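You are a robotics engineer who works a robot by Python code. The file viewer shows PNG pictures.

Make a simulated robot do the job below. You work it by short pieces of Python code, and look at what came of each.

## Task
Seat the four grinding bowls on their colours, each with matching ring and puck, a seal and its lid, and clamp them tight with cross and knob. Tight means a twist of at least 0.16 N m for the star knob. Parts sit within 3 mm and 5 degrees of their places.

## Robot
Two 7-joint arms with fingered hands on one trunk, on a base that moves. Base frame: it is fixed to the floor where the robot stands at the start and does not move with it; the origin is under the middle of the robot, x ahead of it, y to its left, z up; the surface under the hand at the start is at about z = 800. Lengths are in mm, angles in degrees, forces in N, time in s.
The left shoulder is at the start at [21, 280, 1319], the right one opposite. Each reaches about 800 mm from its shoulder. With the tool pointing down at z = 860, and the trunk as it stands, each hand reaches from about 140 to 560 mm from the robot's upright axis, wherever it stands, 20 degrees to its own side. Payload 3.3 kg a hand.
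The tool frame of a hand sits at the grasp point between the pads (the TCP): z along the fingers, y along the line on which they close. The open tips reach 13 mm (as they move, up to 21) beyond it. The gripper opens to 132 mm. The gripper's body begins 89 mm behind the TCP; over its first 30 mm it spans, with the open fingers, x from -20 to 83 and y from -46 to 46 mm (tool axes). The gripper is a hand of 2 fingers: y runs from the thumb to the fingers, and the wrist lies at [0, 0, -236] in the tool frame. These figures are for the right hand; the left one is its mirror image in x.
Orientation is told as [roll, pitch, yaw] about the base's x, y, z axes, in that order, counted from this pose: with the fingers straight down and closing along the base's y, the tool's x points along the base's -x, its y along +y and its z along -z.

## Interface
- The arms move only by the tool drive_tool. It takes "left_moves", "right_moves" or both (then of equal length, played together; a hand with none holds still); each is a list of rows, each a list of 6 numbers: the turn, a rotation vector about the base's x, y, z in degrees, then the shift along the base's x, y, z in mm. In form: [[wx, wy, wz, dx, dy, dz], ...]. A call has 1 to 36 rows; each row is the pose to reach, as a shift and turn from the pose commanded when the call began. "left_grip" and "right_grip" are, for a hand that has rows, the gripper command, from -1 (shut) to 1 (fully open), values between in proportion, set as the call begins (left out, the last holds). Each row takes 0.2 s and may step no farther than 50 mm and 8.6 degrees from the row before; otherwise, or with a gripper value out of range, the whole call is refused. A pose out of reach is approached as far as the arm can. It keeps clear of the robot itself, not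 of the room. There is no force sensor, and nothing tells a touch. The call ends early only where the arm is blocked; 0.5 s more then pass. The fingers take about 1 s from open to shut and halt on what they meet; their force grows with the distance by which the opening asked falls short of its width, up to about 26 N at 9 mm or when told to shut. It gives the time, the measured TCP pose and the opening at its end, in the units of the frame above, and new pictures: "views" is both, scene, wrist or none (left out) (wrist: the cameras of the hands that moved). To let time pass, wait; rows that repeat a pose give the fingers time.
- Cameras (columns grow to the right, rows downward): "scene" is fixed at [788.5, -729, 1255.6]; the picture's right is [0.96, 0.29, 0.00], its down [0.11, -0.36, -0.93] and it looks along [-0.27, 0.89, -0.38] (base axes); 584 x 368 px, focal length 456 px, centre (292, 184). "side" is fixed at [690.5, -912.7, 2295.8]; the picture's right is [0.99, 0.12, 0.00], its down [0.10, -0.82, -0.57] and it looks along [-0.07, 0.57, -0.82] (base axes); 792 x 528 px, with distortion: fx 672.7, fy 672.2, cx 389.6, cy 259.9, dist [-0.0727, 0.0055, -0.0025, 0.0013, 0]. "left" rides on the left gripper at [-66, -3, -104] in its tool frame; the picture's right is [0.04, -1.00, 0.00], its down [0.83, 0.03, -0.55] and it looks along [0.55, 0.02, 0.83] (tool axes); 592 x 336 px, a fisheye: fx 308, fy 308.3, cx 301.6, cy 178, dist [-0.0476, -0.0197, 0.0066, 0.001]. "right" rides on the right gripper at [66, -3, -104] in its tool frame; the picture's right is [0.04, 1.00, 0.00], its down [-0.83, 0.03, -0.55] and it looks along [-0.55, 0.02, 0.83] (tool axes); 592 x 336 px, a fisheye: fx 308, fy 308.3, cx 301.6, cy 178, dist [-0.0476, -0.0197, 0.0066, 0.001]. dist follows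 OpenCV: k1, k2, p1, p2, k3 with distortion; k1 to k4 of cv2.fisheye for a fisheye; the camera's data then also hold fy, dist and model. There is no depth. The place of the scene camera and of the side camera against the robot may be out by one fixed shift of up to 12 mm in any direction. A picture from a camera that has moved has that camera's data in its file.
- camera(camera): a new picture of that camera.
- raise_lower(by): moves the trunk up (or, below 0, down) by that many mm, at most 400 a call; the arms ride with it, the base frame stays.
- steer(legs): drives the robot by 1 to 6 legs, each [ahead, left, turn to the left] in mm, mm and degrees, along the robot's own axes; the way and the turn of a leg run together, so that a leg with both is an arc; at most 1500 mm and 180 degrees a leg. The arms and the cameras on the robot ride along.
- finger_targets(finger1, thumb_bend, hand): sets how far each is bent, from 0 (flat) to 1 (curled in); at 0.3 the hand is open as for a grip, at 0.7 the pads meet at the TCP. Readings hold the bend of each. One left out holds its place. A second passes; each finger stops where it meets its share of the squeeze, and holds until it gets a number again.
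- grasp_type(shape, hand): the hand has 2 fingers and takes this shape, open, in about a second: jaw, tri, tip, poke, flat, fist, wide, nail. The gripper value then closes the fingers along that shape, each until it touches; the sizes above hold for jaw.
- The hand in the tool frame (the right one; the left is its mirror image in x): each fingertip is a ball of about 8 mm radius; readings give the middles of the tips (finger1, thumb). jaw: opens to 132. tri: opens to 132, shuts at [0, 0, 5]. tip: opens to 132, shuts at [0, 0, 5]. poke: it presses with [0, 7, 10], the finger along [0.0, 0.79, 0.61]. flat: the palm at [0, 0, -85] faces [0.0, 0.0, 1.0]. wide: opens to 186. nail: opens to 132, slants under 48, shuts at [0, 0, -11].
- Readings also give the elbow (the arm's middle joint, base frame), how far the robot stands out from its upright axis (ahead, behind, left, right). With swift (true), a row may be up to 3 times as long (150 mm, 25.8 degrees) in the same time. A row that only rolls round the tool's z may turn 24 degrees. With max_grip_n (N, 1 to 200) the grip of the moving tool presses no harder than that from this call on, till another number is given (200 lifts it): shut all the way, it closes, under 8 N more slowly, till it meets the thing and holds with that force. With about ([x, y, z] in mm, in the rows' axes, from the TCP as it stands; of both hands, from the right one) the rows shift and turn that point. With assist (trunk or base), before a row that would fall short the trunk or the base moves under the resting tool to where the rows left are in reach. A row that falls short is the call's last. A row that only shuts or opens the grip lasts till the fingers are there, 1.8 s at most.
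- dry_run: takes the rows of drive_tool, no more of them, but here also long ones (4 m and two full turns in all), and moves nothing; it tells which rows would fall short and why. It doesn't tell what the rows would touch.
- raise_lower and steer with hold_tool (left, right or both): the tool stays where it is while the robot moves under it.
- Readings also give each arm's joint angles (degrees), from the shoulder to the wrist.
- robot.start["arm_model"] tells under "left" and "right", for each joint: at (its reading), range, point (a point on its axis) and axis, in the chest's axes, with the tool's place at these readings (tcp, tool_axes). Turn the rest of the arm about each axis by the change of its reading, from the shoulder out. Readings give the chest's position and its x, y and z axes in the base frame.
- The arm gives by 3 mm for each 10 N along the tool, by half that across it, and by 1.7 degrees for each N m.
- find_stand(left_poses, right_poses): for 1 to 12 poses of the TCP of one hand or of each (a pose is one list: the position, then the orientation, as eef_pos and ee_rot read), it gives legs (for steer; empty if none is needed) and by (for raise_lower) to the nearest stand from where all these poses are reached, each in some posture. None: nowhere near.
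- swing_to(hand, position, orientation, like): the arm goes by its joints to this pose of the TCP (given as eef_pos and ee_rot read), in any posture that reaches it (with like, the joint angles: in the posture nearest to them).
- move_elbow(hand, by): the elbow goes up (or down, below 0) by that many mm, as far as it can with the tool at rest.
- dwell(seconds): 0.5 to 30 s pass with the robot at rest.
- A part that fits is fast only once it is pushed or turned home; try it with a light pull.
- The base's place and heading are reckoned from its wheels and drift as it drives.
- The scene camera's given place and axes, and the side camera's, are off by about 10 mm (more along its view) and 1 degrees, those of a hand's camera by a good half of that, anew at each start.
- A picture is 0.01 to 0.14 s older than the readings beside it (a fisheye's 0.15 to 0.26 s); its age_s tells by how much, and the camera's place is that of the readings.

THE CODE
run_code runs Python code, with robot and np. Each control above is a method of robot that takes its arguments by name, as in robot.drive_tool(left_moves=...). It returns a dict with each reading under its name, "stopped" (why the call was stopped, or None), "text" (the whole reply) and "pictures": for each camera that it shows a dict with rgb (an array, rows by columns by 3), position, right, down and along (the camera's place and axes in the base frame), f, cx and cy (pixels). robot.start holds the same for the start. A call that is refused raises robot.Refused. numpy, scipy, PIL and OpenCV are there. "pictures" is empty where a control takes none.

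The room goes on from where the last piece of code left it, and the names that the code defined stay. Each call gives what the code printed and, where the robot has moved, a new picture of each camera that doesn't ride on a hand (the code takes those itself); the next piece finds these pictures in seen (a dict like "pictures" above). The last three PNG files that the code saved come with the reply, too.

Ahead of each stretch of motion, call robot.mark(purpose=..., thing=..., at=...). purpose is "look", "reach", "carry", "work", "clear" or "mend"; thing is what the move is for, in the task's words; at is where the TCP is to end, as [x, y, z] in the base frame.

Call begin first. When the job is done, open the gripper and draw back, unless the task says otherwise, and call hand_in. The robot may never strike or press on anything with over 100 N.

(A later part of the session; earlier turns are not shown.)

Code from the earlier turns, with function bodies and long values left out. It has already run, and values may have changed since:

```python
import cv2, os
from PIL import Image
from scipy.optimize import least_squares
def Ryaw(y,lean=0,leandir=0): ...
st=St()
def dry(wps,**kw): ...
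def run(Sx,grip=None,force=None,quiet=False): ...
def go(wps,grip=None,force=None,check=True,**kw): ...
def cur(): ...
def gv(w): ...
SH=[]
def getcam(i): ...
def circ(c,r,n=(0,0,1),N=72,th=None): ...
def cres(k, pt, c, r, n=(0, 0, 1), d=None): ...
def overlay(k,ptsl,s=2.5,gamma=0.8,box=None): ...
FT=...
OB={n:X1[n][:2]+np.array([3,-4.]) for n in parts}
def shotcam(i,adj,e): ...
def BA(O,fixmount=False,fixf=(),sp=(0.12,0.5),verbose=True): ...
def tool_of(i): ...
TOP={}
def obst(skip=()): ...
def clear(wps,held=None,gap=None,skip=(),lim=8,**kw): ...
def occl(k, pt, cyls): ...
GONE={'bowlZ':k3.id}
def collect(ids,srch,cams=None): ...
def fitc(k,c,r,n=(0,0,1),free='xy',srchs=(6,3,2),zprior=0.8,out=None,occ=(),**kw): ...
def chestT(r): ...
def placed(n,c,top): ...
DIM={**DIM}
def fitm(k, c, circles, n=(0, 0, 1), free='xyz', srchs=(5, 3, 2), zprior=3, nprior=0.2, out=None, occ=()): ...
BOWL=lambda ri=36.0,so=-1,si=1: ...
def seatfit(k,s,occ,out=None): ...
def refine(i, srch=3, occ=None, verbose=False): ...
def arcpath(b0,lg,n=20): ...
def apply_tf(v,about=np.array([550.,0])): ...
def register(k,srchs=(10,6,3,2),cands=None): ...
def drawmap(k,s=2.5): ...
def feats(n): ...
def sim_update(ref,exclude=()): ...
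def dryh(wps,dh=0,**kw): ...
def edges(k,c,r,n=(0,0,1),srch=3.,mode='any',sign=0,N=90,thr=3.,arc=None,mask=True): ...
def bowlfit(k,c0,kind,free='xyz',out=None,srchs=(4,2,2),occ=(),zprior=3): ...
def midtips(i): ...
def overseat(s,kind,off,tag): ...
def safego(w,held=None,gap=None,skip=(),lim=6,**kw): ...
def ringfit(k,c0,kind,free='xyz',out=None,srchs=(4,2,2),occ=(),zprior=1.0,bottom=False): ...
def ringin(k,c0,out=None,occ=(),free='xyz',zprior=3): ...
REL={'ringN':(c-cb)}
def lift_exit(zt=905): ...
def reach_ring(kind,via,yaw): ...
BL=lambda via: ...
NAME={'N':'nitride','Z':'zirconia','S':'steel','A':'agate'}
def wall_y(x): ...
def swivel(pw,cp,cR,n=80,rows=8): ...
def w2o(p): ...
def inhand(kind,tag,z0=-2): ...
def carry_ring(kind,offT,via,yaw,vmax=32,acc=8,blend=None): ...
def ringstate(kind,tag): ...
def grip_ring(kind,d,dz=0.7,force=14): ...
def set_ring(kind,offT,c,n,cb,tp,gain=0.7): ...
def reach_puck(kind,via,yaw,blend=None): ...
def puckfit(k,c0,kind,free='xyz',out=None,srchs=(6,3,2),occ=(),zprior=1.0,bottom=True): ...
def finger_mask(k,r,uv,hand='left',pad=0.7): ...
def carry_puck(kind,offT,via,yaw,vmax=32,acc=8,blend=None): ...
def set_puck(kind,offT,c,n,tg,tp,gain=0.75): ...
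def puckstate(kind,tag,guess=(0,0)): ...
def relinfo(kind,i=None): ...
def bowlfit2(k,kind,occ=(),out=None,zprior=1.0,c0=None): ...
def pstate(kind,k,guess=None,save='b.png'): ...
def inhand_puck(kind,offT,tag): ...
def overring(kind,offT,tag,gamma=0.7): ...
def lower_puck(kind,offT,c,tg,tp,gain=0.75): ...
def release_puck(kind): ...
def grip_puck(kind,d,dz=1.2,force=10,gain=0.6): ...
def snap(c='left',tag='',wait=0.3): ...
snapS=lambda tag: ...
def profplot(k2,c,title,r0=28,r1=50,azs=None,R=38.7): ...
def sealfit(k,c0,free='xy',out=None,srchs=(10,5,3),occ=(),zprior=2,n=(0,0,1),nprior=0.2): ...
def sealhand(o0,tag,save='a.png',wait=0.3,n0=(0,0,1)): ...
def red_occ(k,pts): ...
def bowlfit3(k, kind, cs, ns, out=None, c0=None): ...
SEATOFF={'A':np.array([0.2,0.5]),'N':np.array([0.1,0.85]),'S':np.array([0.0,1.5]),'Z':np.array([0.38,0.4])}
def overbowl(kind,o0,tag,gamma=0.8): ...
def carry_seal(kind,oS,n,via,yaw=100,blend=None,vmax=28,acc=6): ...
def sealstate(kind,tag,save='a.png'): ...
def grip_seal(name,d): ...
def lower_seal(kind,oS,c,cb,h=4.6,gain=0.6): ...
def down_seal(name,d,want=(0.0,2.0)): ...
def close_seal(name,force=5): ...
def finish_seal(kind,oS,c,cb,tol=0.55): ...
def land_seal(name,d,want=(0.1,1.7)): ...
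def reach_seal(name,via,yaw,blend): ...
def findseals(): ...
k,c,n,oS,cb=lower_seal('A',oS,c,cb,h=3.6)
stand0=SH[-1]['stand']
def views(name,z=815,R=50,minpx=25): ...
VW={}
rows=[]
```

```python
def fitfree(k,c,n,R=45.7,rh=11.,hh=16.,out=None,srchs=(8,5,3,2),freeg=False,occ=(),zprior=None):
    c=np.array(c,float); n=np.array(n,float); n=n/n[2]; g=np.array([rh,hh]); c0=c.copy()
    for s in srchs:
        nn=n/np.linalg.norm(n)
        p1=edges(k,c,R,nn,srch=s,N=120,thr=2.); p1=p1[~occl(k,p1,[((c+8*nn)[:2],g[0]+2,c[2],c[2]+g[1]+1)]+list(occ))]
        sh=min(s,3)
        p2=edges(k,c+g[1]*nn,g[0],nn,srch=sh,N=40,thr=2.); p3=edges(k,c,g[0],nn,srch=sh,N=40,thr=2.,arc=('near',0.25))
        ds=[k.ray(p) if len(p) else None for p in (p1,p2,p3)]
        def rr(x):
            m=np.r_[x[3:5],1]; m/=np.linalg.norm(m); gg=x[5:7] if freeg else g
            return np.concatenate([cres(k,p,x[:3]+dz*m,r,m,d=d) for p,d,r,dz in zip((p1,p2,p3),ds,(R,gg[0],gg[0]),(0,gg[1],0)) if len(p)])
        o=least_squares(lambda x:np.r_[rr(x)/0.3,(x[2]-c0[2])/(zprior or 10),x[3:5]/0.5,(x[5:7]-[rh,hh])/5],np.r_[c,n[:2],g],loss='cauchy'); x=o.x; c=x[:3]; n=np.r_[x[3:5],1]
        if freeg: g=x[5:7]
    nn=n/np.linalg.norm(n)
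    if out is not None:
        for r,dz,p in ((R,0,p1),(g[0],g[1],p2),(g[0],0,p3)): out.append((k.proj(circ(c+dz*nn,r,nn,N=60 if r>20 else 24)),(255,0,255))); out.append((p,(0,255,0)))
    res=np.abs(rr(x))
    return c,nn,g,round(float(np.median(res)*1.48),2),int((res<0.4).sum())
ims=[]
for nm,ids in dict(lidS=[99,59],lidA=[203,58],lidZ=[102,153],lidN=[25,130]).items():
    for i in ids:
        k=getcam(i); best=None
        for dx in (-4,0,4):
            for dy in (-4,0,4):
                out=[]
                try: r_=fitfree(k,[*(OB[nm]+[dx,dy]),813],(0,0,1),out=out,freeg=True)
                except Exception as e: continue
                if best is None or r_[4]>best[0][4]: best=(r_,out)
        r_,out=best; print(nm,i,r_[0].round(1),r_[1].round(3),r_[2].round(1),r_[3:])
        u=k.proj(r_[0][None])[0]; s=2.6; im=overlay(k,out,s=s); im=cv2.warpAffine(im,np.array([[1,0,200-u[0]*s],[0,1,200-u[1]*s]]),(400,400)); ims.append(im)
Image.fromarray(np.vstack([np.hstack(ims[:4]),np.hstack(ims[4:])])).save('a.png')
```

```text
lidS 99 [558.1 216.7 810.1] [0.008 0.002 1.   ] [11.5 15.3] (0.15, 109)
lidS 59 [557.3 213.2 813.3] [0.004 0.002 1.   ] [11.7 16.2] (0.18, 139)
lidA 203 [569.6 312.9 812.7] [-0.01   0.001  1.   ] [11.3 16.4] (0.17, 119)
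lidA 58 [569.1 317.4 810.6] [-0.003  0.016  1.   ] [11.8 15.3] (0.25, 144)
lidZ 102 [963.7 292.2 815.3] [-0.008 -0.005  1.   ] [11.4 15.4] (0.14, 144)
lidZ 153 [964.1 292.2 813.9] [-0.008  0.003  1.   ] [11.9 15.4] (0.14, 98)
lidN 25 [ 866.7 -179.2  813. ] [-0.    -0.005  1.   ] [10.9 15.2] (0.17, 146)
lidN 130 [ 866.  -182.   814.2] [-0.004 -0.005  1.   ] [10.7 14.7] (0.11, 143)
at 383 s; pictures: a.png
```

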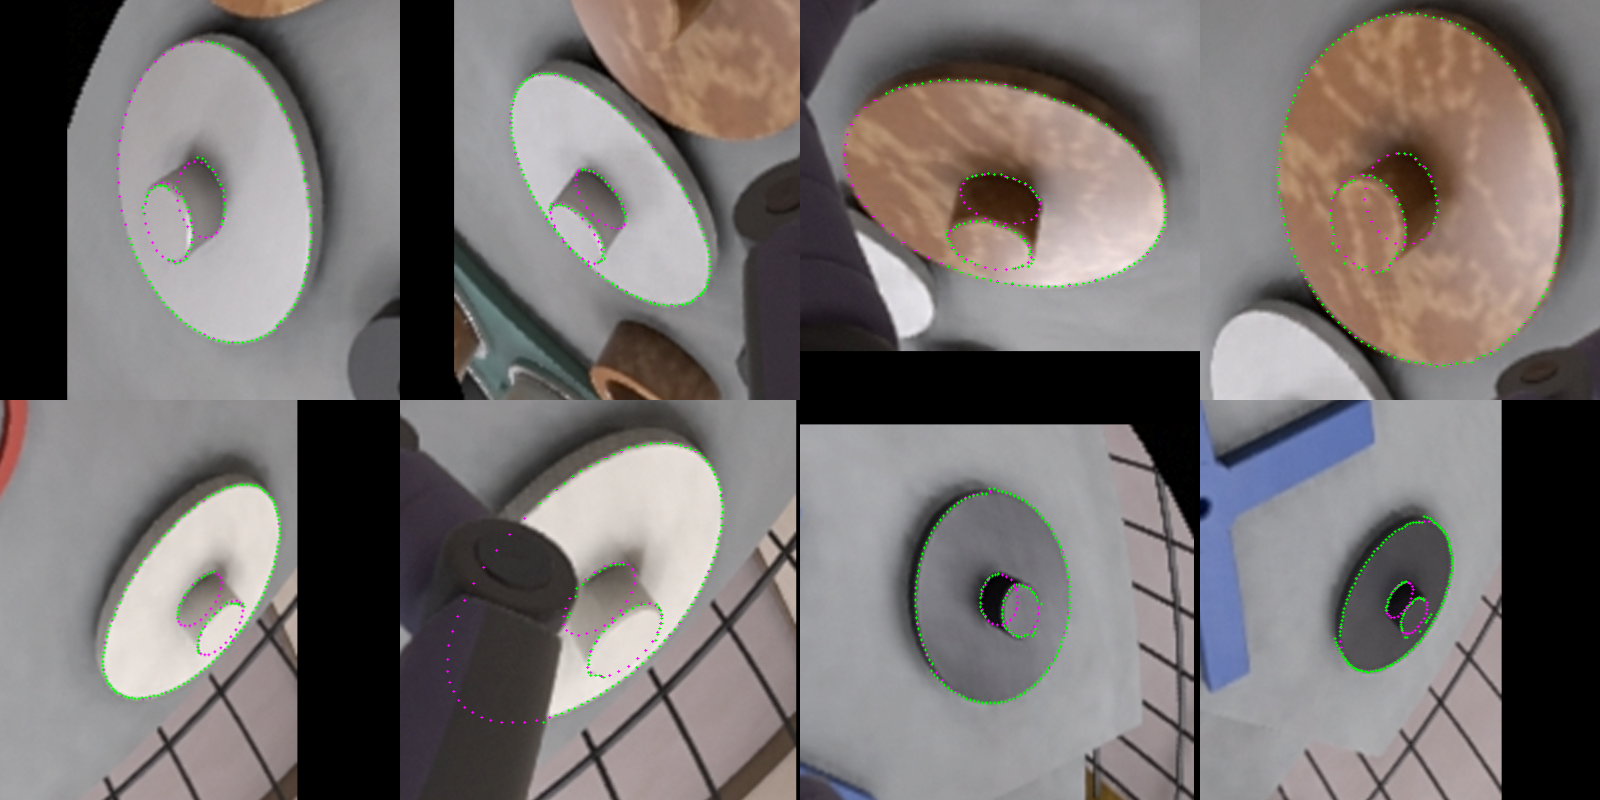

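```python
print(FT, SEATOFF, TOP, DIM, REL)
OB['lidS']=np.array([557.7,214.5]); OB['lidA']=np.array([569.5,314.5]); OB['lidZ']=np.array([963.8,292.5]); OB['lidN']=np.array([866.5,-180.])
for yw in (100,140):
    w=[(*st.p[:2],893,140),(480,60,893,140),(*OB['lidS'],870,yw),(*OB['lidS'],828,yw)]
    print(yw,dry(w,blend=[12,40,20]))
```

```text
{'disc': [np.float64(43.465875251446676), np.float64(816.7243657777881)], 'bowlO': [np.float64(45.80756385790753), np.float64(843.4860794166185)], 'bowlI': [35.6, 840.0], 'ringO': [np.float64(28.707953968268527), np.float64(828.6322651317884)], 'ringI': [np.float64(20.99668784577014), np.float64(828.0210894842164)], 'seal': [np.float64(38.69593300038946), np.float64(805.6322736118989)], 'knob': [np.float64(20.858364400766966), np.float64(818.5405484499711)], 'lidS': [np.float64(45.72083139473494), np.float64(813.5588676661916)], 'puck': [13.5, 829.0], 'seatO': [np.float64(52.79338969117386), np.float64(823.3885367044799)]} {'A': array([0.2, 0.5]), 'N': array([0.1 , 0.85]), 'S': array([0. , 1.5]), 'Z': array([0.38, 0.4 ])} {'bowlZ_p': 860, 'bowlS_p': 860, 'bowlN_p': 859, 'bowlA_p': 859} {'bowl': (46, 846), 'ring': (29, 830), 'puck': (14, 830), 'seal': (42, 808), 'lid': (46, 833), 'knob': (21, 821), 'cross': (112, 817), 'post': (5, 910), 'seat': (54, 826)} {'ringN': array([ 0.50223268, -0.09923187, -3.64136016]), 'ringZ': array([-0.72755158,  0.69424155, -3.39955619]), 'ringS': array([ 1.01028834, -0.07364672, -4.15969658]), 'ringA': array([ 1.41732557, -0.05013435, -3.50002253]), 'puckS': array([-0.61958824, -0.68948964, -4.15969658]), 'puckN': array([ 1.25756841,  1.08825357, -3.64136016]), 'puckA': array([ 0.21096008, -2.00021454, -3.50002253]), 'puckZ': array([-2.08593057, -0.44051022, -3.39955619])}
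100 every row is in reach
140 every row is in reach
at 383 s; pictures: scene, side
```

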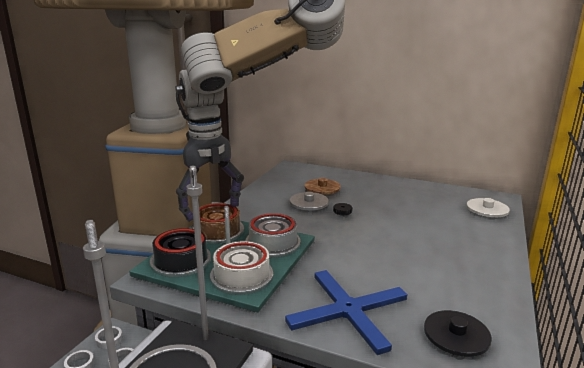

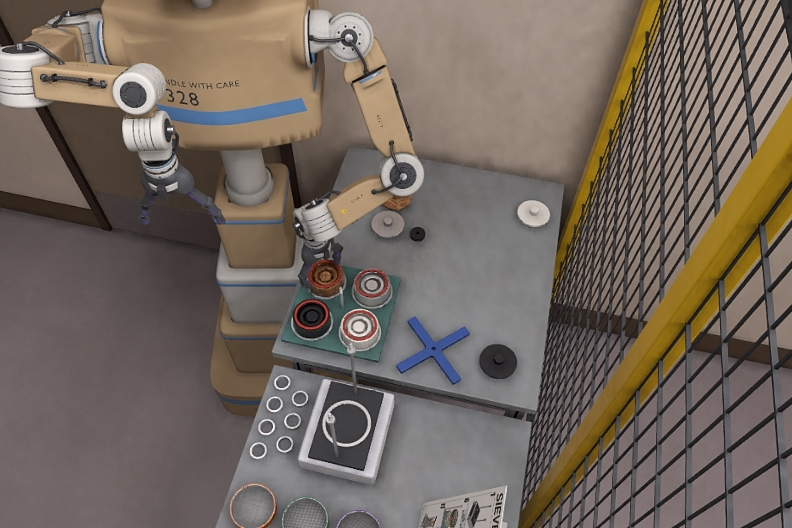

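```python
def lidfit(k,c0,n0=(0,0,1),out=None,multi=3,occ=(),srchs=(4,3,2,1.5)):
    best=None
    for dx,dy in ([(0,0)]+([(multi,0),(-multi,0),(0,multi),(0,-multi)] if multi else [])):
        o=[]
        try: r_=fitfree(k,np.array(c0)+[dx,dy,0],n0,rh=11.3,hh=15.6,out=o,srchs=srchs,occ=occ)
        except Exception as e: continue
        if best is None or r_[4]>best[0][4]: best=(r_,o)
    if out is not None: out+=best[1]
    r_=best[0]; return r_[0],r_[1],r_[3],r_[4]
def lidhand(o0,tag,save='a.png',wait=0.35,multi=2,n0=(0,0,1),k=None):
    k=k or snap(tag=tag,wait=wait); tp,tR=tool_of(k.id); out=[]
    c,n,e,sc=lidfit(k,tp+tR@np.array(o0,float),n0,out=out,multi=multi); o=tR.T@(c-tp)
    print(tag,'lid',c.round(1),'in tool',o.round(2),'n',n.round(3),e,sc)
    if save: Image.fromarray(overlay(k,out,s=3.6,box=(90,0,510,270))).save(save)
    return k,c,n,o,out
robot.mark(purpose='clear',thing='seal',at=[*st.p[:2],893])
p=OB['lidA']
w=[(*st.p[:2],893,140),(500,45,893,140),(580,130,885,140),(595,250,870,140),(*p,862,140),(*p,852,140)]
assert clear(w,gap=82,skip=['bowlA_p'],blend=[14,50,60,50,10],lim=5)
robot.mark(purpose='reach',thing='agate lid',at=[*p,828])
go(w,blend=[14,50,60,50,10])
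r=robot.grasp_type(shape='jaw',hand='left'); st.r=r; print(r['left_finger_gap'],r['left_fingertips'])
k,c,n,o,out=lidhand([0,0,39],'hoverLidA',multi=3)
```

```text
t 385.9 pos [569.3, 314.2, 854.2] err [-0.2 -0.3  2.2] rot [-0.2, 0.0, 140.0] gap 80.8 tips [[-0.1, 47.6, 6.2], [1.3, -48.5, 4.3]] q [-9, 61, -111, 102, 35, -38, 31] elb [719, 249, 1290] chest [203.6, 173.3, 1450.7]
129.0 [[0.5, 74.2, 5.7], [-1.0, -73.6, 5.7]]
hoverLidA lid [569.9 311.9 814.2] in tool [ 1.12  0.15 40.59] n [0.011 0.009 1.   ] 0.41 104
at 387 s; pictures: scene, side, a.png
```

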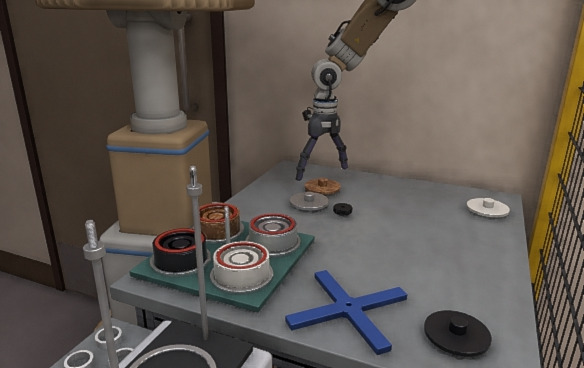

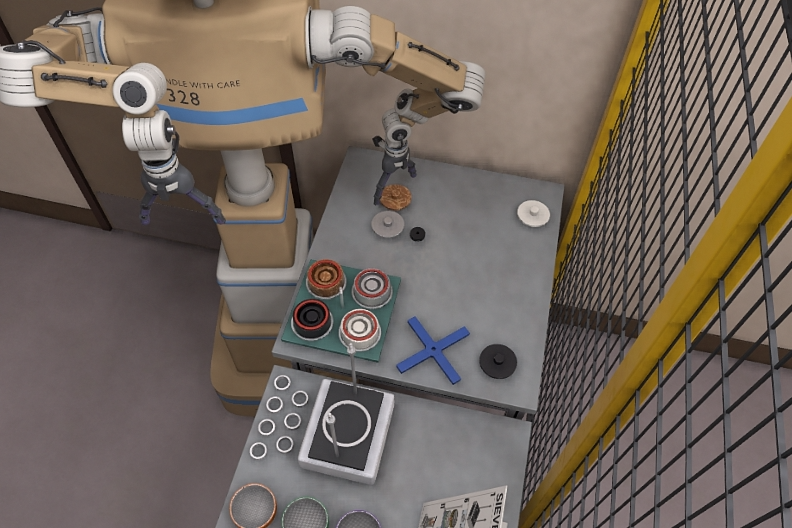

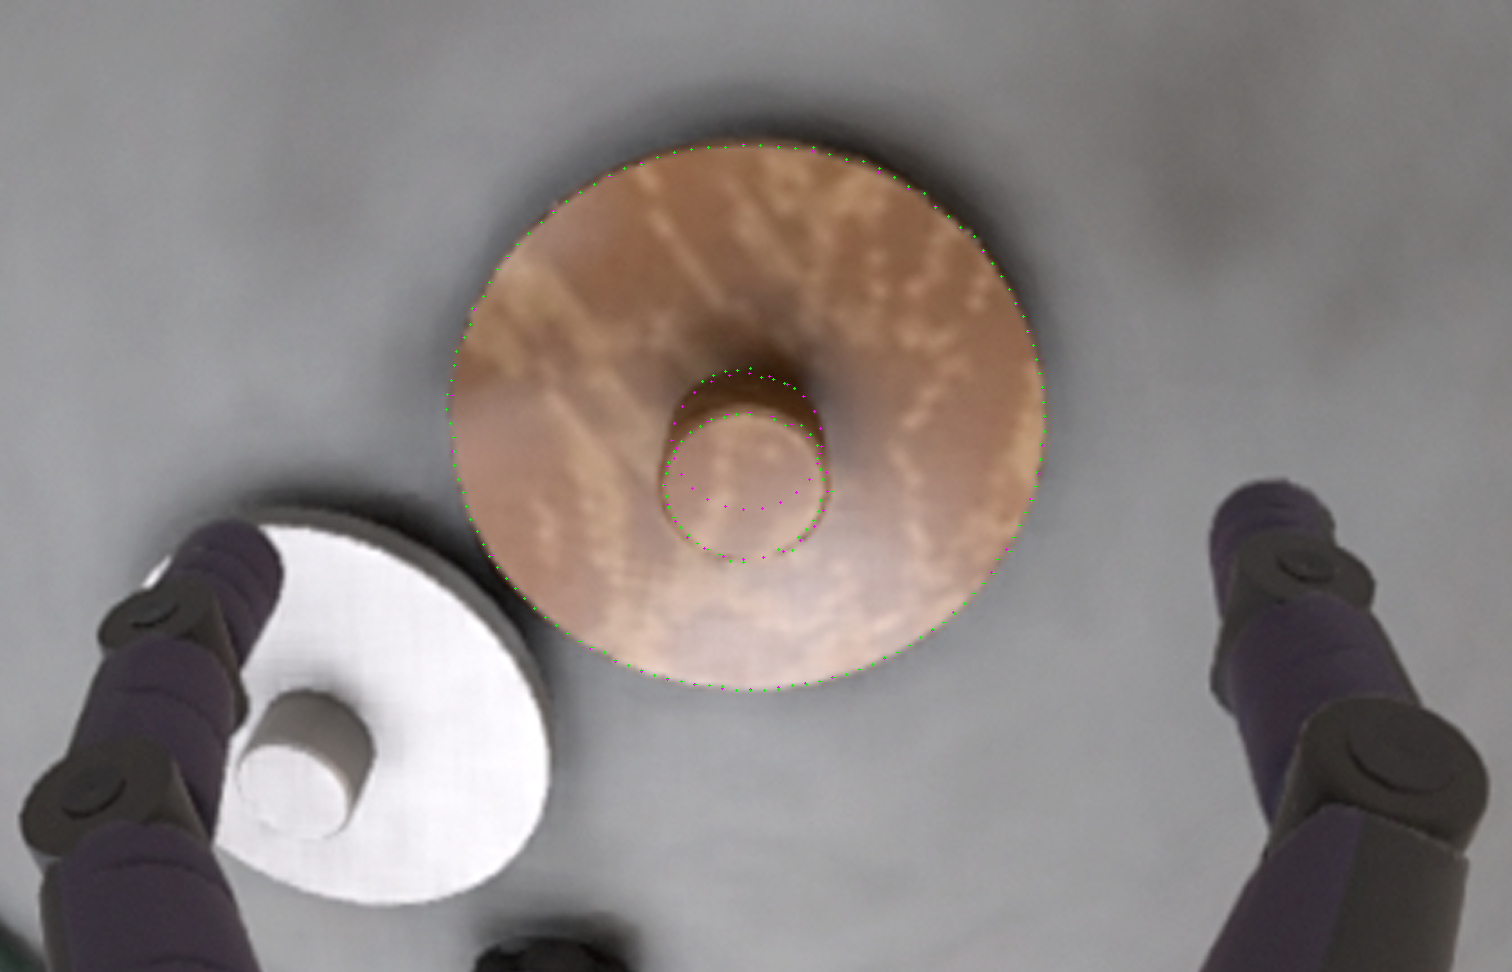

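```python
def lid_down(o,tag,grip=None,want=(0.3,-0.5,14.4)):
    R=Ryaw(st.yaw); d=R@(o-np.array(want)); t=st.p+[0.8*d[0],0.8*d[1],d[2]]; y=st.yaw
    assert 822<t[2]<834, t
    go([(*t[:2],t[2]+10,y),(*t,y)],vmax=7 if grip is not None else 10,acc=4,vend=2,blend=8,grip=grip,force=200 if grip is not None else None)
    return lidhand(want,tag,wait=0.5)
k,c,n,o,out=lid_down(o,'atLidA',grip=gv(38))
```

```text
t 388.4 pos [569.3, 314.8, 826.7] err [-0.4  1.1  0.9] rot [-0.1, 0.0, 140.0] gap 51.2 tips [[0.1, 30.4, 5.6], [-0.1, -37.7, 5.5]] q [-9, 57, -109, 94, 31, -36, 36] elb [711, 245, 1276] chest [203.4, 173.2, 1450.8]
atLidA lid [569.  313.9 812.6] in tool [ 0.9  -0.07 13.2 ] n [0.014 0.004 1.   ] 0.48 84
at 389 s; pictures: scene, side, a.png
```

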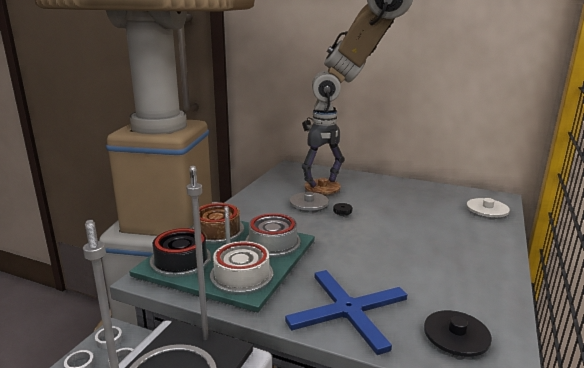

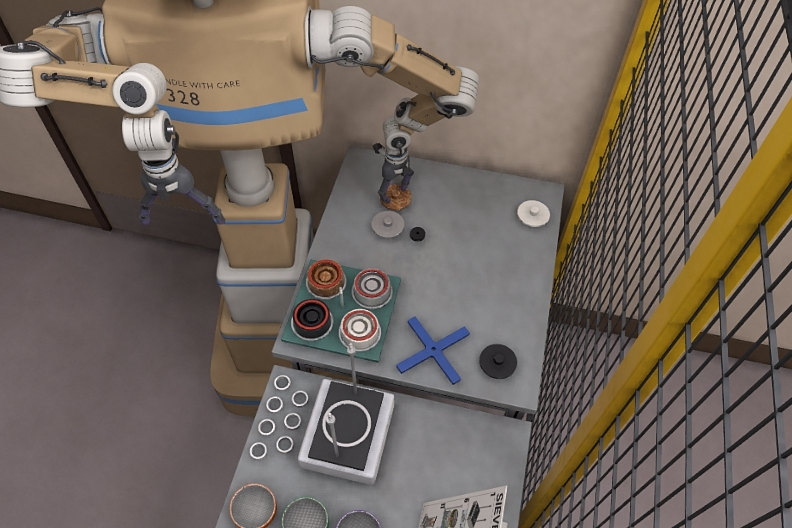

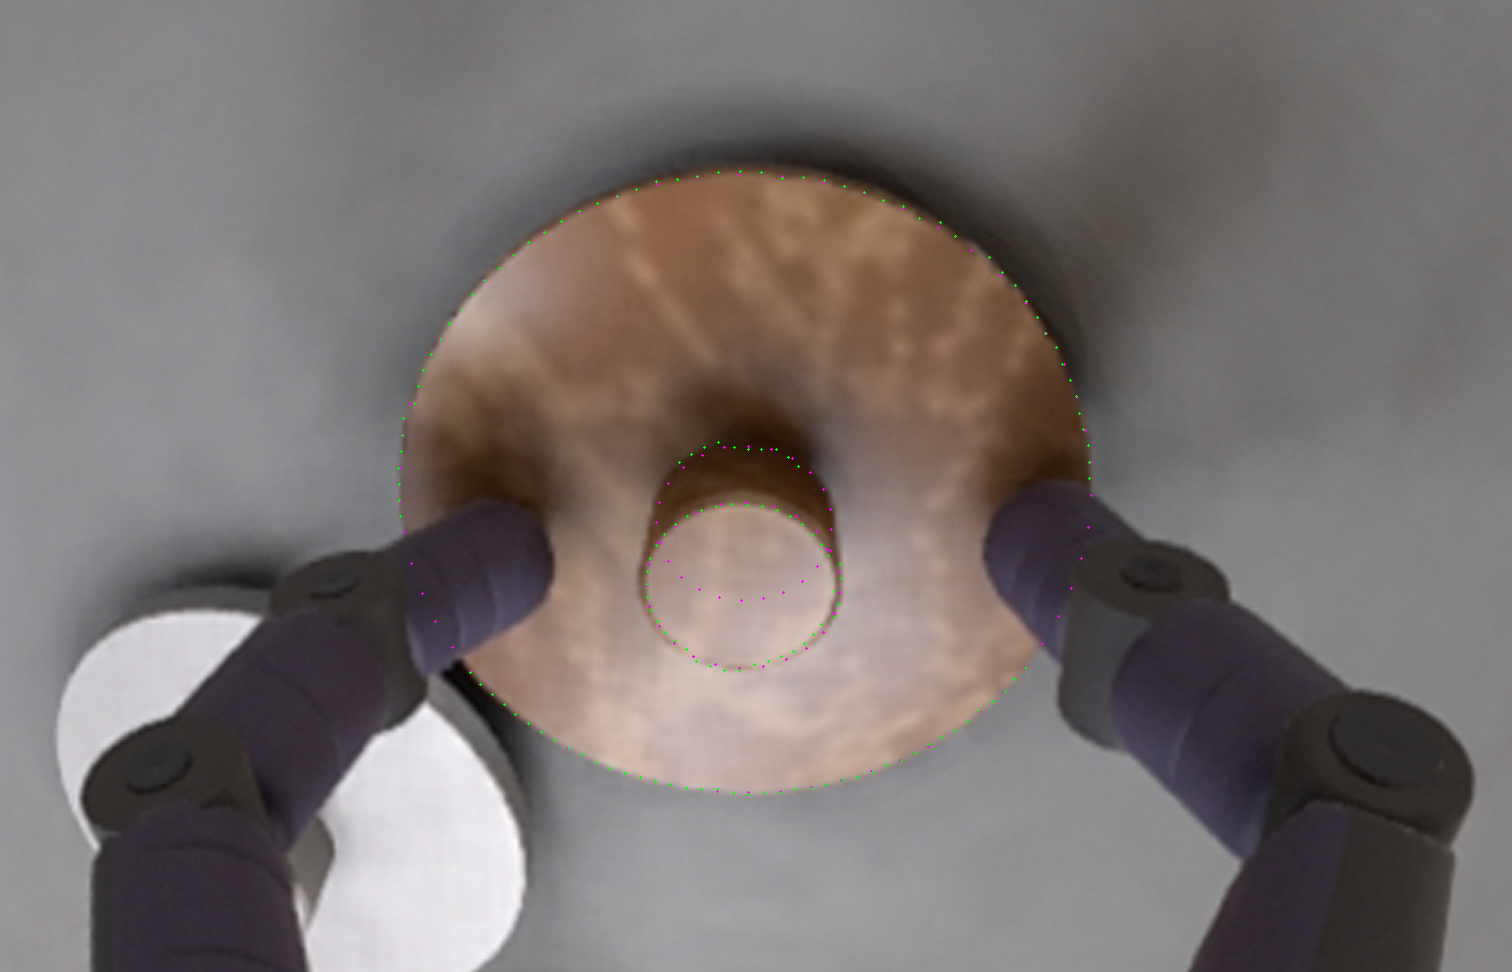

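```python
run([cur()+[0,0,1.9,0,0,0]])
k,c,n,o,out=lidhand([0.9,0,15],'at2LidA',wait=0.6)
```

```text
t 389.3 pos [569.9, 314.3, 826.7] err [ 0.2  0.6 -1. ] rot [-0.2, 0.0, 140.0] gap 39.4 tips [[0.1, 30.4, 5.6], [-0.2, -29.7, 4.8]] q [-9, 58, -109, 94, 31, -36, 36] elb [705, 246, 1278] chest [203.5, 173.3, 1450.8]
at2LidA lid [572.7 316.8 814.3] in tool [ 1.16 -4.19 13.5 ] n [ 0.003 -0.017  1.   ] 0.5 67
at 389 s; pictures: scene, side, a.png
```

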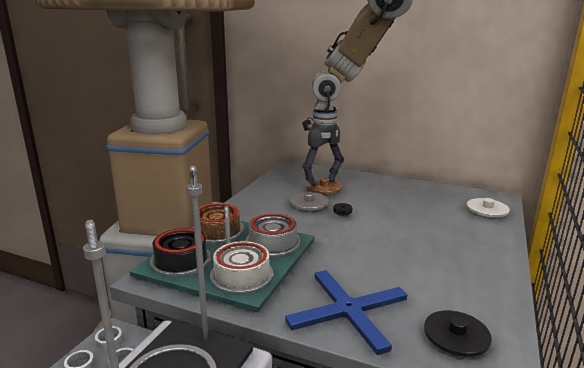

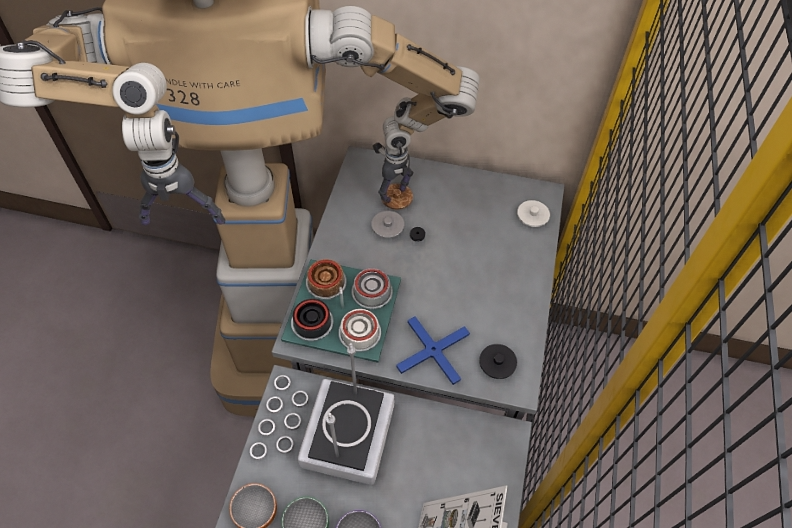

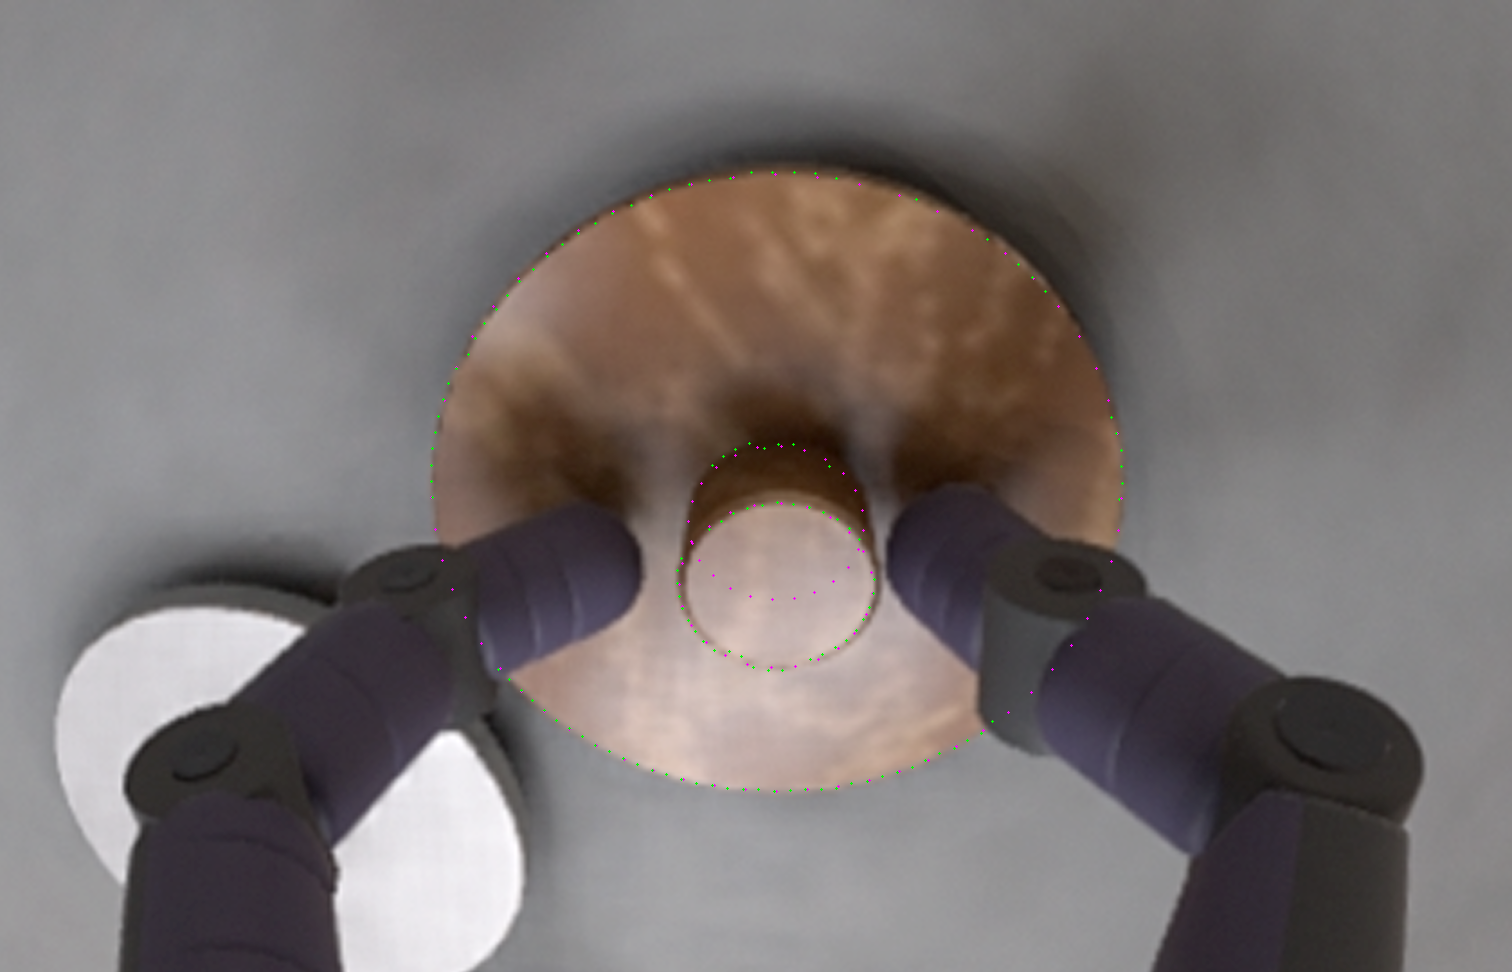

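```python
R=Ryaw(st.yaw); d=R@np.r_[0.6,-2.8,0]
run([cur()+[d[0],d[1],1.3,0,0,0]])
run([cur()],grip=-1,force=15)
k,c,n,o,out=lidhand([0.5,-0.5,14.5],'gripLidA',wait=0.4)
```

```text
t 390.0 pos [571.0, 315.5, 829.6] err [-0.9  0.1  0.6] rot [-0.2, 0.0, 140.0] gap 39.1 tips [[0.5, 26.6, 4.8], [0.2, -27.9, 4.1]] q [-9, 58, -109, 95, 32, -36, 35] elb [708, 246, 1278] chest [203.6, 173.4, 1450.7]
t 391.6 pos [571.2, 315.5, 829.1] err [-0.7  0.1  0.1] rot [-0.2, 0.0, 140.0] gap 20.5 tips [[-0.3, 16.5, 5.0], [0.5, -19.5, 4.1]] q [-9, 58, -109, 95, 32, -36, 35] elb [708, 246, 1278] chest [203.8, 173.5, 1450.7]
gripLidA lid [572.6 315.2 813.3] in tool [ 1.34 -1.54 16.17] n [0.007 0.007 1.   ] 0.41 80
at 392 s; pictures: scene, side, a.png
```

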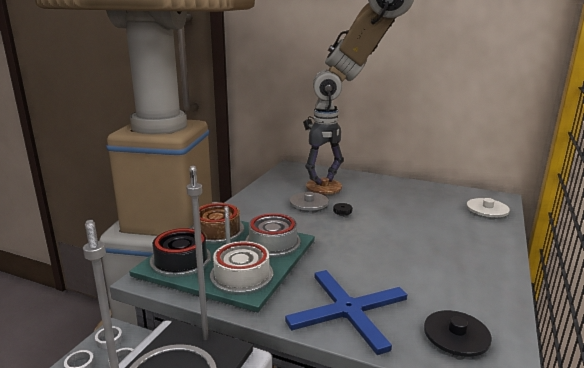

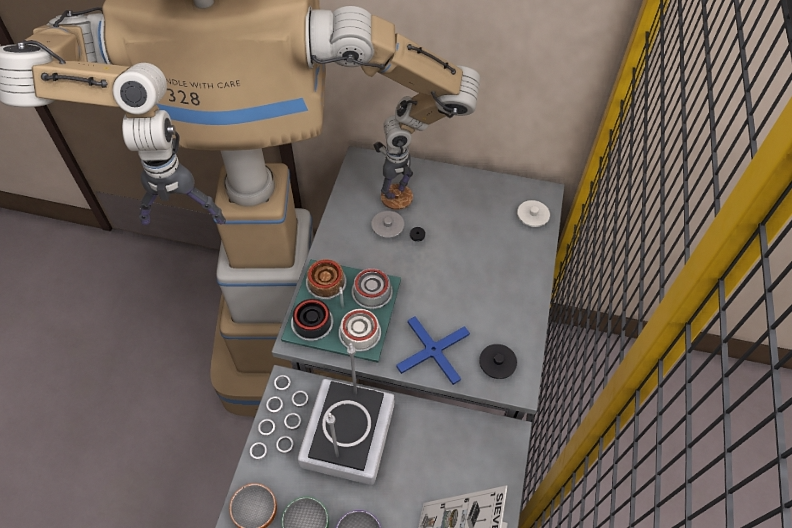

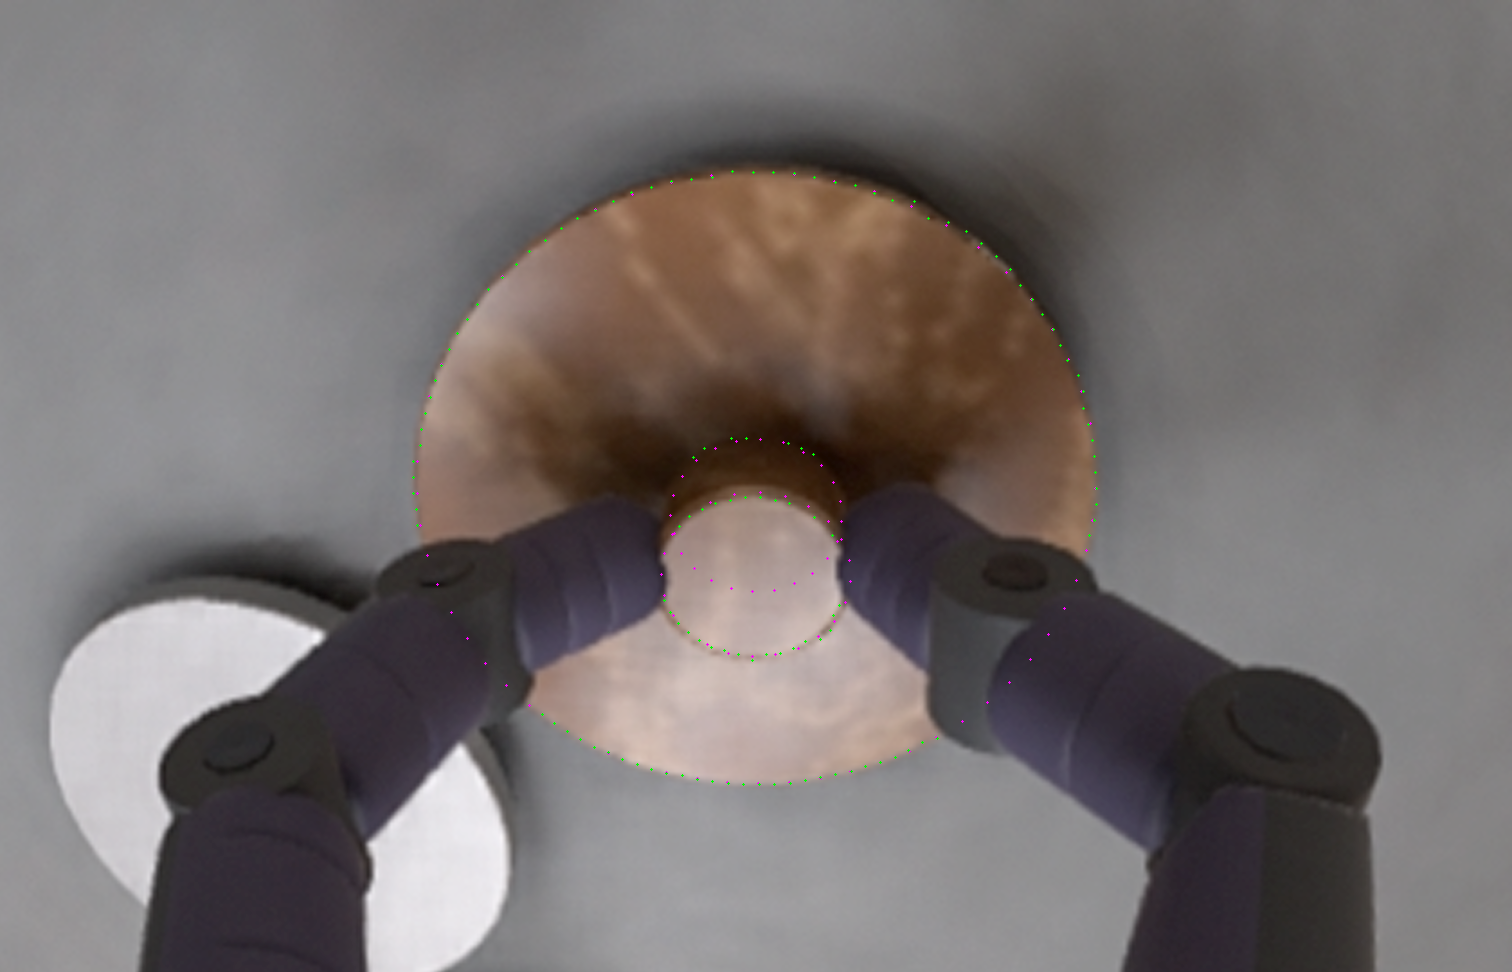

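```python
robot.mark(purpose='carry',thing='agate lid',at=[*OB['bowlA_p'],882])
run([cur()+[0,0,z_,0,0,0] for z_ in (1.5,4,9,16,24,31,35)])
k,c,n,o,out=lidhand(o,'liftLidA',wait=0.4); oL=o; nL=n
```

```text
t 393.5 pos [571.8, 314.5, 867.7] err [-0.1 -0.9  3.7] rot [-0.2, 0.0, 140.0] gap 20.3 tips [[-0.3, 16.5, 5.0], [0.5, -19.5, 4.1]] q [-10, 63, -110, 105, 37, -39, 29] elb [720, 250, 1302] chest [203.9, 173.4, 1450.7]
liftLidA lid [574.7 315.2 850.5] in tool [ 1.53 -1.23 15.97] n [ 0.012 -0.009  1.   ] 0.43 83
at 393 s; pictures: scene, side, a.png
```

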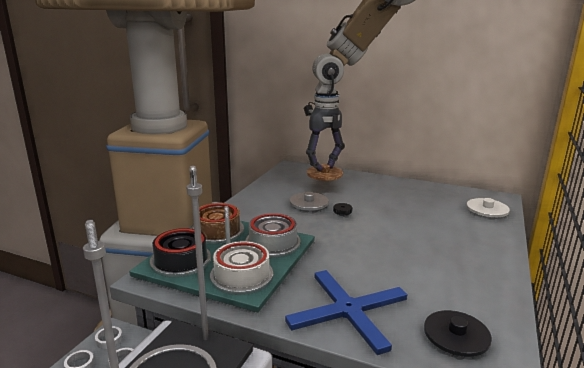

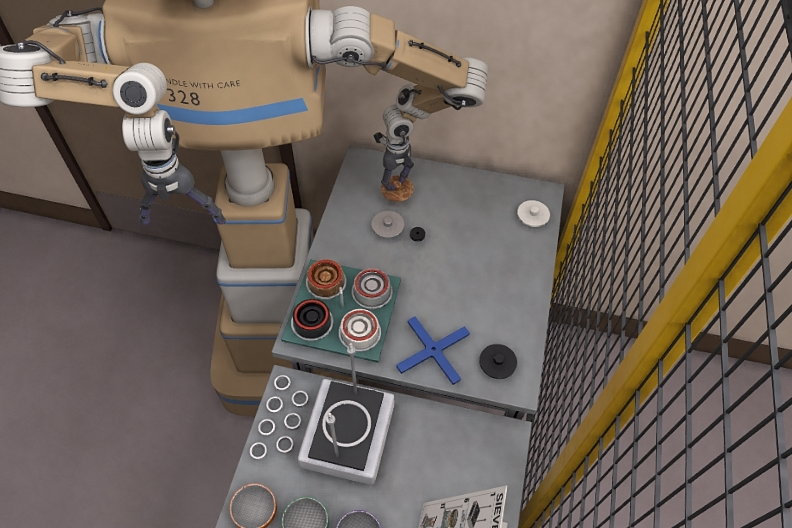

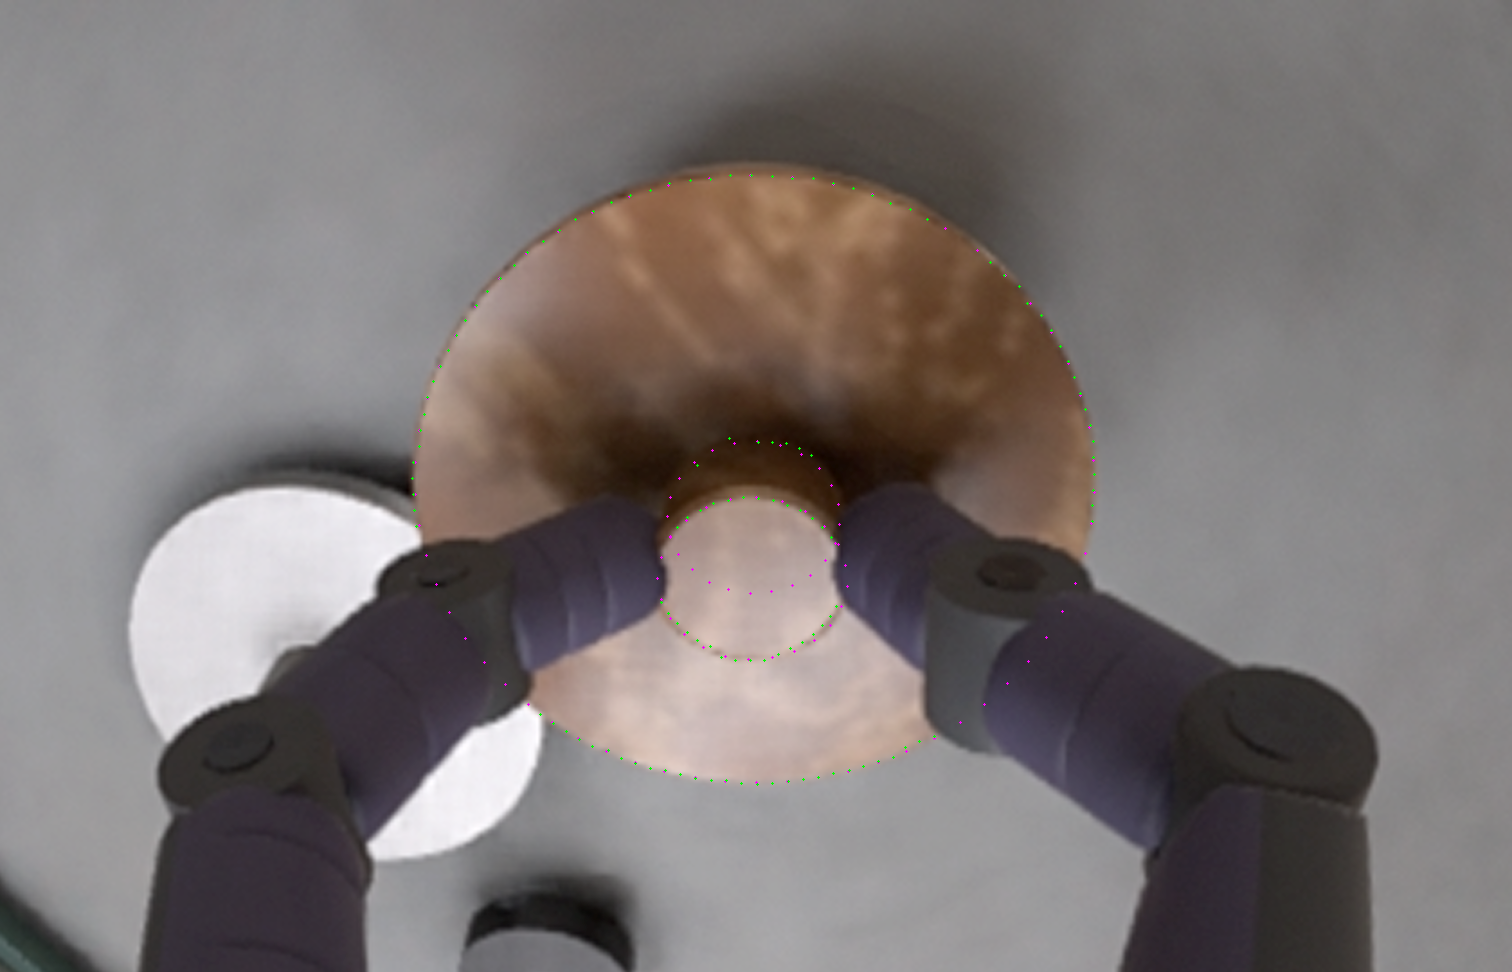

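```python
def seatfit(k,c0,out=None,hide=None,zprior=0.7,srchs=(4,2,1.5),cut=0.17):
    c=np.r_[c0[:2],823.4]; up_=np.array([0,0,1.]); cs=c.copy()
    for s in srchs:
        p=edges(k,c,52.8,srch=s,N=200,sign=-1,thr=3,arc=('near',0.0))
        v=k.t[:2]-c[:2]; v/=np.linalg.norm(v); d=k.ray(p); P=k.t+((c[2]-k.t[2])/d[:,2])[:,None]*d; u=P[:,:2]-c[:2]; u/=np.linalg.norm(u,axis=1)[:,None]
        ok=u@v>cut
        if hide is not None:
            for dz in (0,-7):
                q=k.t+((hide[2]+dz-k.t[2])/d[:,2])[:,None]*d; ok&=np.linalg.norm(q[:,:2]-hide[:2],axis=1)>48.3
        p=p[ok]; d=d[ok]
        o=least_squares(lambda x: np.r_[cres(k,p,x,52.8,up_,d=d)/0.25,(x[2]-cs[2])/zprior*2],c,loss='cauchy'); c=o.x
    if out is not None: out.append((k.proj(circ(c,52.8,N=90)),(0,255,255))); out.append((p,(255,255,0)))
    return c,len(p),round(float(np.median(np.abs(cres(k,p,c,52.8,up_,d=d)))*1.48),2)
# calibrate seat ring -> seal centre on the pictures taken after each seal was let go
SOFF={}
for kind in 'ANSZ':
    ids=[i for i,s in enumerate(SH) if s['tag'].startswith('sealRel'+kind)]
    if not ids: print(kind,'none',[s['tag'] for s in SH if kind in s['tag'] and 'eal' in s['tag']]); continue
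    k=getcam(ids[-1]); cS,nS,e=sealfit(k,[*OB['bowl'+kind+'_p'],858.6],free='xyz',zprior=5,srchs=(8,4,3))
    for cut in (0.55,0.7):
        c_=np.r_[cS[:2],823.4]; cs,N,e2=seatfit(k,c_,cut=cut); print(kind,ids[-1],'seal',cS.round(2),'seal-seat',(cS-cs).round(2),N,e2)
    SOFF[kind]=cS-cs
```

```text
A 225 seal [414.43   1.08 860.34] seal-seat [-0.67 -0.14 33.84] 42 0.16
A 225 seal [414.43   1.08 860.34] seal-seat [-0.67 -0.14 33.84] 42 0.16
N 201 seal [ 399.71 -121.35  859.6 ] seal-seat [ 1.01  0.28 36.27] 40 0.13
N 201 seal [ 399.71 -121.35  859.6 ] seal-seat [ 1.01  0.28 36.27] 40 0.13
S 146 seal [537.35 -14.15 859.11] seal-seat [-1.11  1.68 38.34] 43 0.24
S 146 seal [537.35 -14.15 859.11] seal-seat [-1.11  1.68 38.34] 43 0.24
Z 181 seal [ 521.96 -139.74  858.7 ] seal-seat [ 1.02  0.05 35.44] 38 0.17
Z 181 seal [ 521.96 -139.74  858.7 ] seal-seat [ 1.02  0.05 35.44] 38 0.17
at 393 s; pictures: none, as the robot has not moved
```

```python
for kind,i in zip('ANSZ',(225,201,146,181)):
    k=getcam(i); cS,nS,e=sealfit(k,[*OB['bowl'+kind+'_p'],858.6],free='xyz',zprior=5,srchs=(8,4,3))
    cs,N,e2=seatfit(k,cS,zprior=0.05); SOFF[kind]=(cS-cs)[:2]; print(kind,SOFF[kind].round(2),N,e2)
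def overlid(kind,o0,tag,save='a.png'):
    k,c,n,o,out=lidhand(o0,tag,save=None,multi=1)
    cs,N,e=seatfit(k,OB['bowl'+kind+'_p']-SOFF[kind],out=out,hide=c,zprior=0.05,srchs=(7,3,1.5)); cb=np.r_[cs[:2]+SOFF[kind],858.6]
    print('bowl',cb.round(1),N,e,'bowl-lid',(cb-c).round(2))
    Image.fromarray(overlay(k,out,s=3.6,box=(90,0,510,290))).save(save); return k,c,n,o,cb
def carry_lid(kind,oL,via,yaw,blend,vmax=36,acc=9,h=18.5):
    R=Ryaw(yaw); t=np.r_[OB['bowl'+kind+'_p'],858.6+h]-R@oL
    robot.mark(purpose='carry',thing=NAME[kind]+' lid',at=[*t[:2],t[2]-11])
    w=via+[(*t[:2],t[2]+9,yaw),(*t,yaw)]
    safego(w,held=(47,oL[2]+12.7),skip=['bowl'+kind+'_p','lid'+kind],vmax=vmax,acc=acc,blend=blend,lim=5)
    GONE['lid'+kind]=len(SH); OB.pop('lid'+kind,None)
    return overlid(kind,oL,'lidOver'+kind)
print(NAME)
k,c,n,o,cb=carry_lid('A',oL,[(595,250,880,140),(580,130,898,140),(500,50,903,140)],140,[40,60,50,12])
```

```text
A [-0.82  0.  ] 42 0.21
N [1.01 0.28] 40 0.13
S [-1.06  1.52] 43 0.27
Z [1.03 0.04] 39 0.18
{'N': 'nitride', 'Z': 'zirconia', 'S': 'steel', 'A': 'agate'}
CLEARANCE {'lidS': np.float64(4.9)}
Traceback (most recent call last):
  File "code198", line 17, in <module>
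    k,c,n,o,cb=carry_lid('A',oL,[(595,250,880,140),(580,130,898,140),(500,50,903,140)],140,[40,60,50,12])
               ~~~~~~~~~^^^^^^^^^^^^^^^^^^^^^^^^^^^^^^^^^^^^^^^^^^^^^^^^^^^^^^^^^^^^^^^^^^^^^^^^^^^^^^^^^
  File "code198", line 13, in carry_lid
    safego(w,held=(47,oL[2]+12.7),skip=['bowl'+kind+'_p','lid'+kind],vmax=vmax,acc=acc,blend=blend,lim=5)
    ~~~~~~^^^^^^^^^^^^^^^^^^^^^^^^^^^^^^^^^^^^^^^^^^^^^^^^^^^^^^^^^^^^^^^^^^^^^^^^^^^^^^^^^^^^^^^^^^^^^^^
  File "code46", line 5, in safego
    if not clear(w,held=held,gap=gap,skip=skip,lim=lim,**pk): raise RuntimeError('clearance')
                                                              ^^^^^^^^^^^^^^^^^^^^^^^^^^^^^^^
RuntimeError: clearance
at 393 s; pictures: none, as the robot has not moved
```

```python
k,c,n,o,cb=carry_lid('A',oL,[(590,265,886,140),(580,130,900,140),(500,50,903,140)],140,[30,60,50,12])
```

```text
t 397.1 pos [413.0, 0.9, 895.2] err [-0.8 -0.1  2.1] rot [-0.3, 0.0, 140.0] gap 20.2 tips [[-0.3, 16.5, 5.0], [-0.4, -18.7, 4.4]] q [40, 29, -91, 103, -70, -48, 110] elb [612, 25, 1248] chest [201.8, 171.6, 1452.2]
lidOverA lid [416.6   1.2 877.4] in tool [ 1.31 -1.23 16.81] n [0.006 0.006 1.   ] 0.38 82
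bowl [416.1   1.3 858.6] 42 0.17 bowl-lid [ -0.49   0.03 -18.79]
at 397 s; pictures: scene, side, a.png
```

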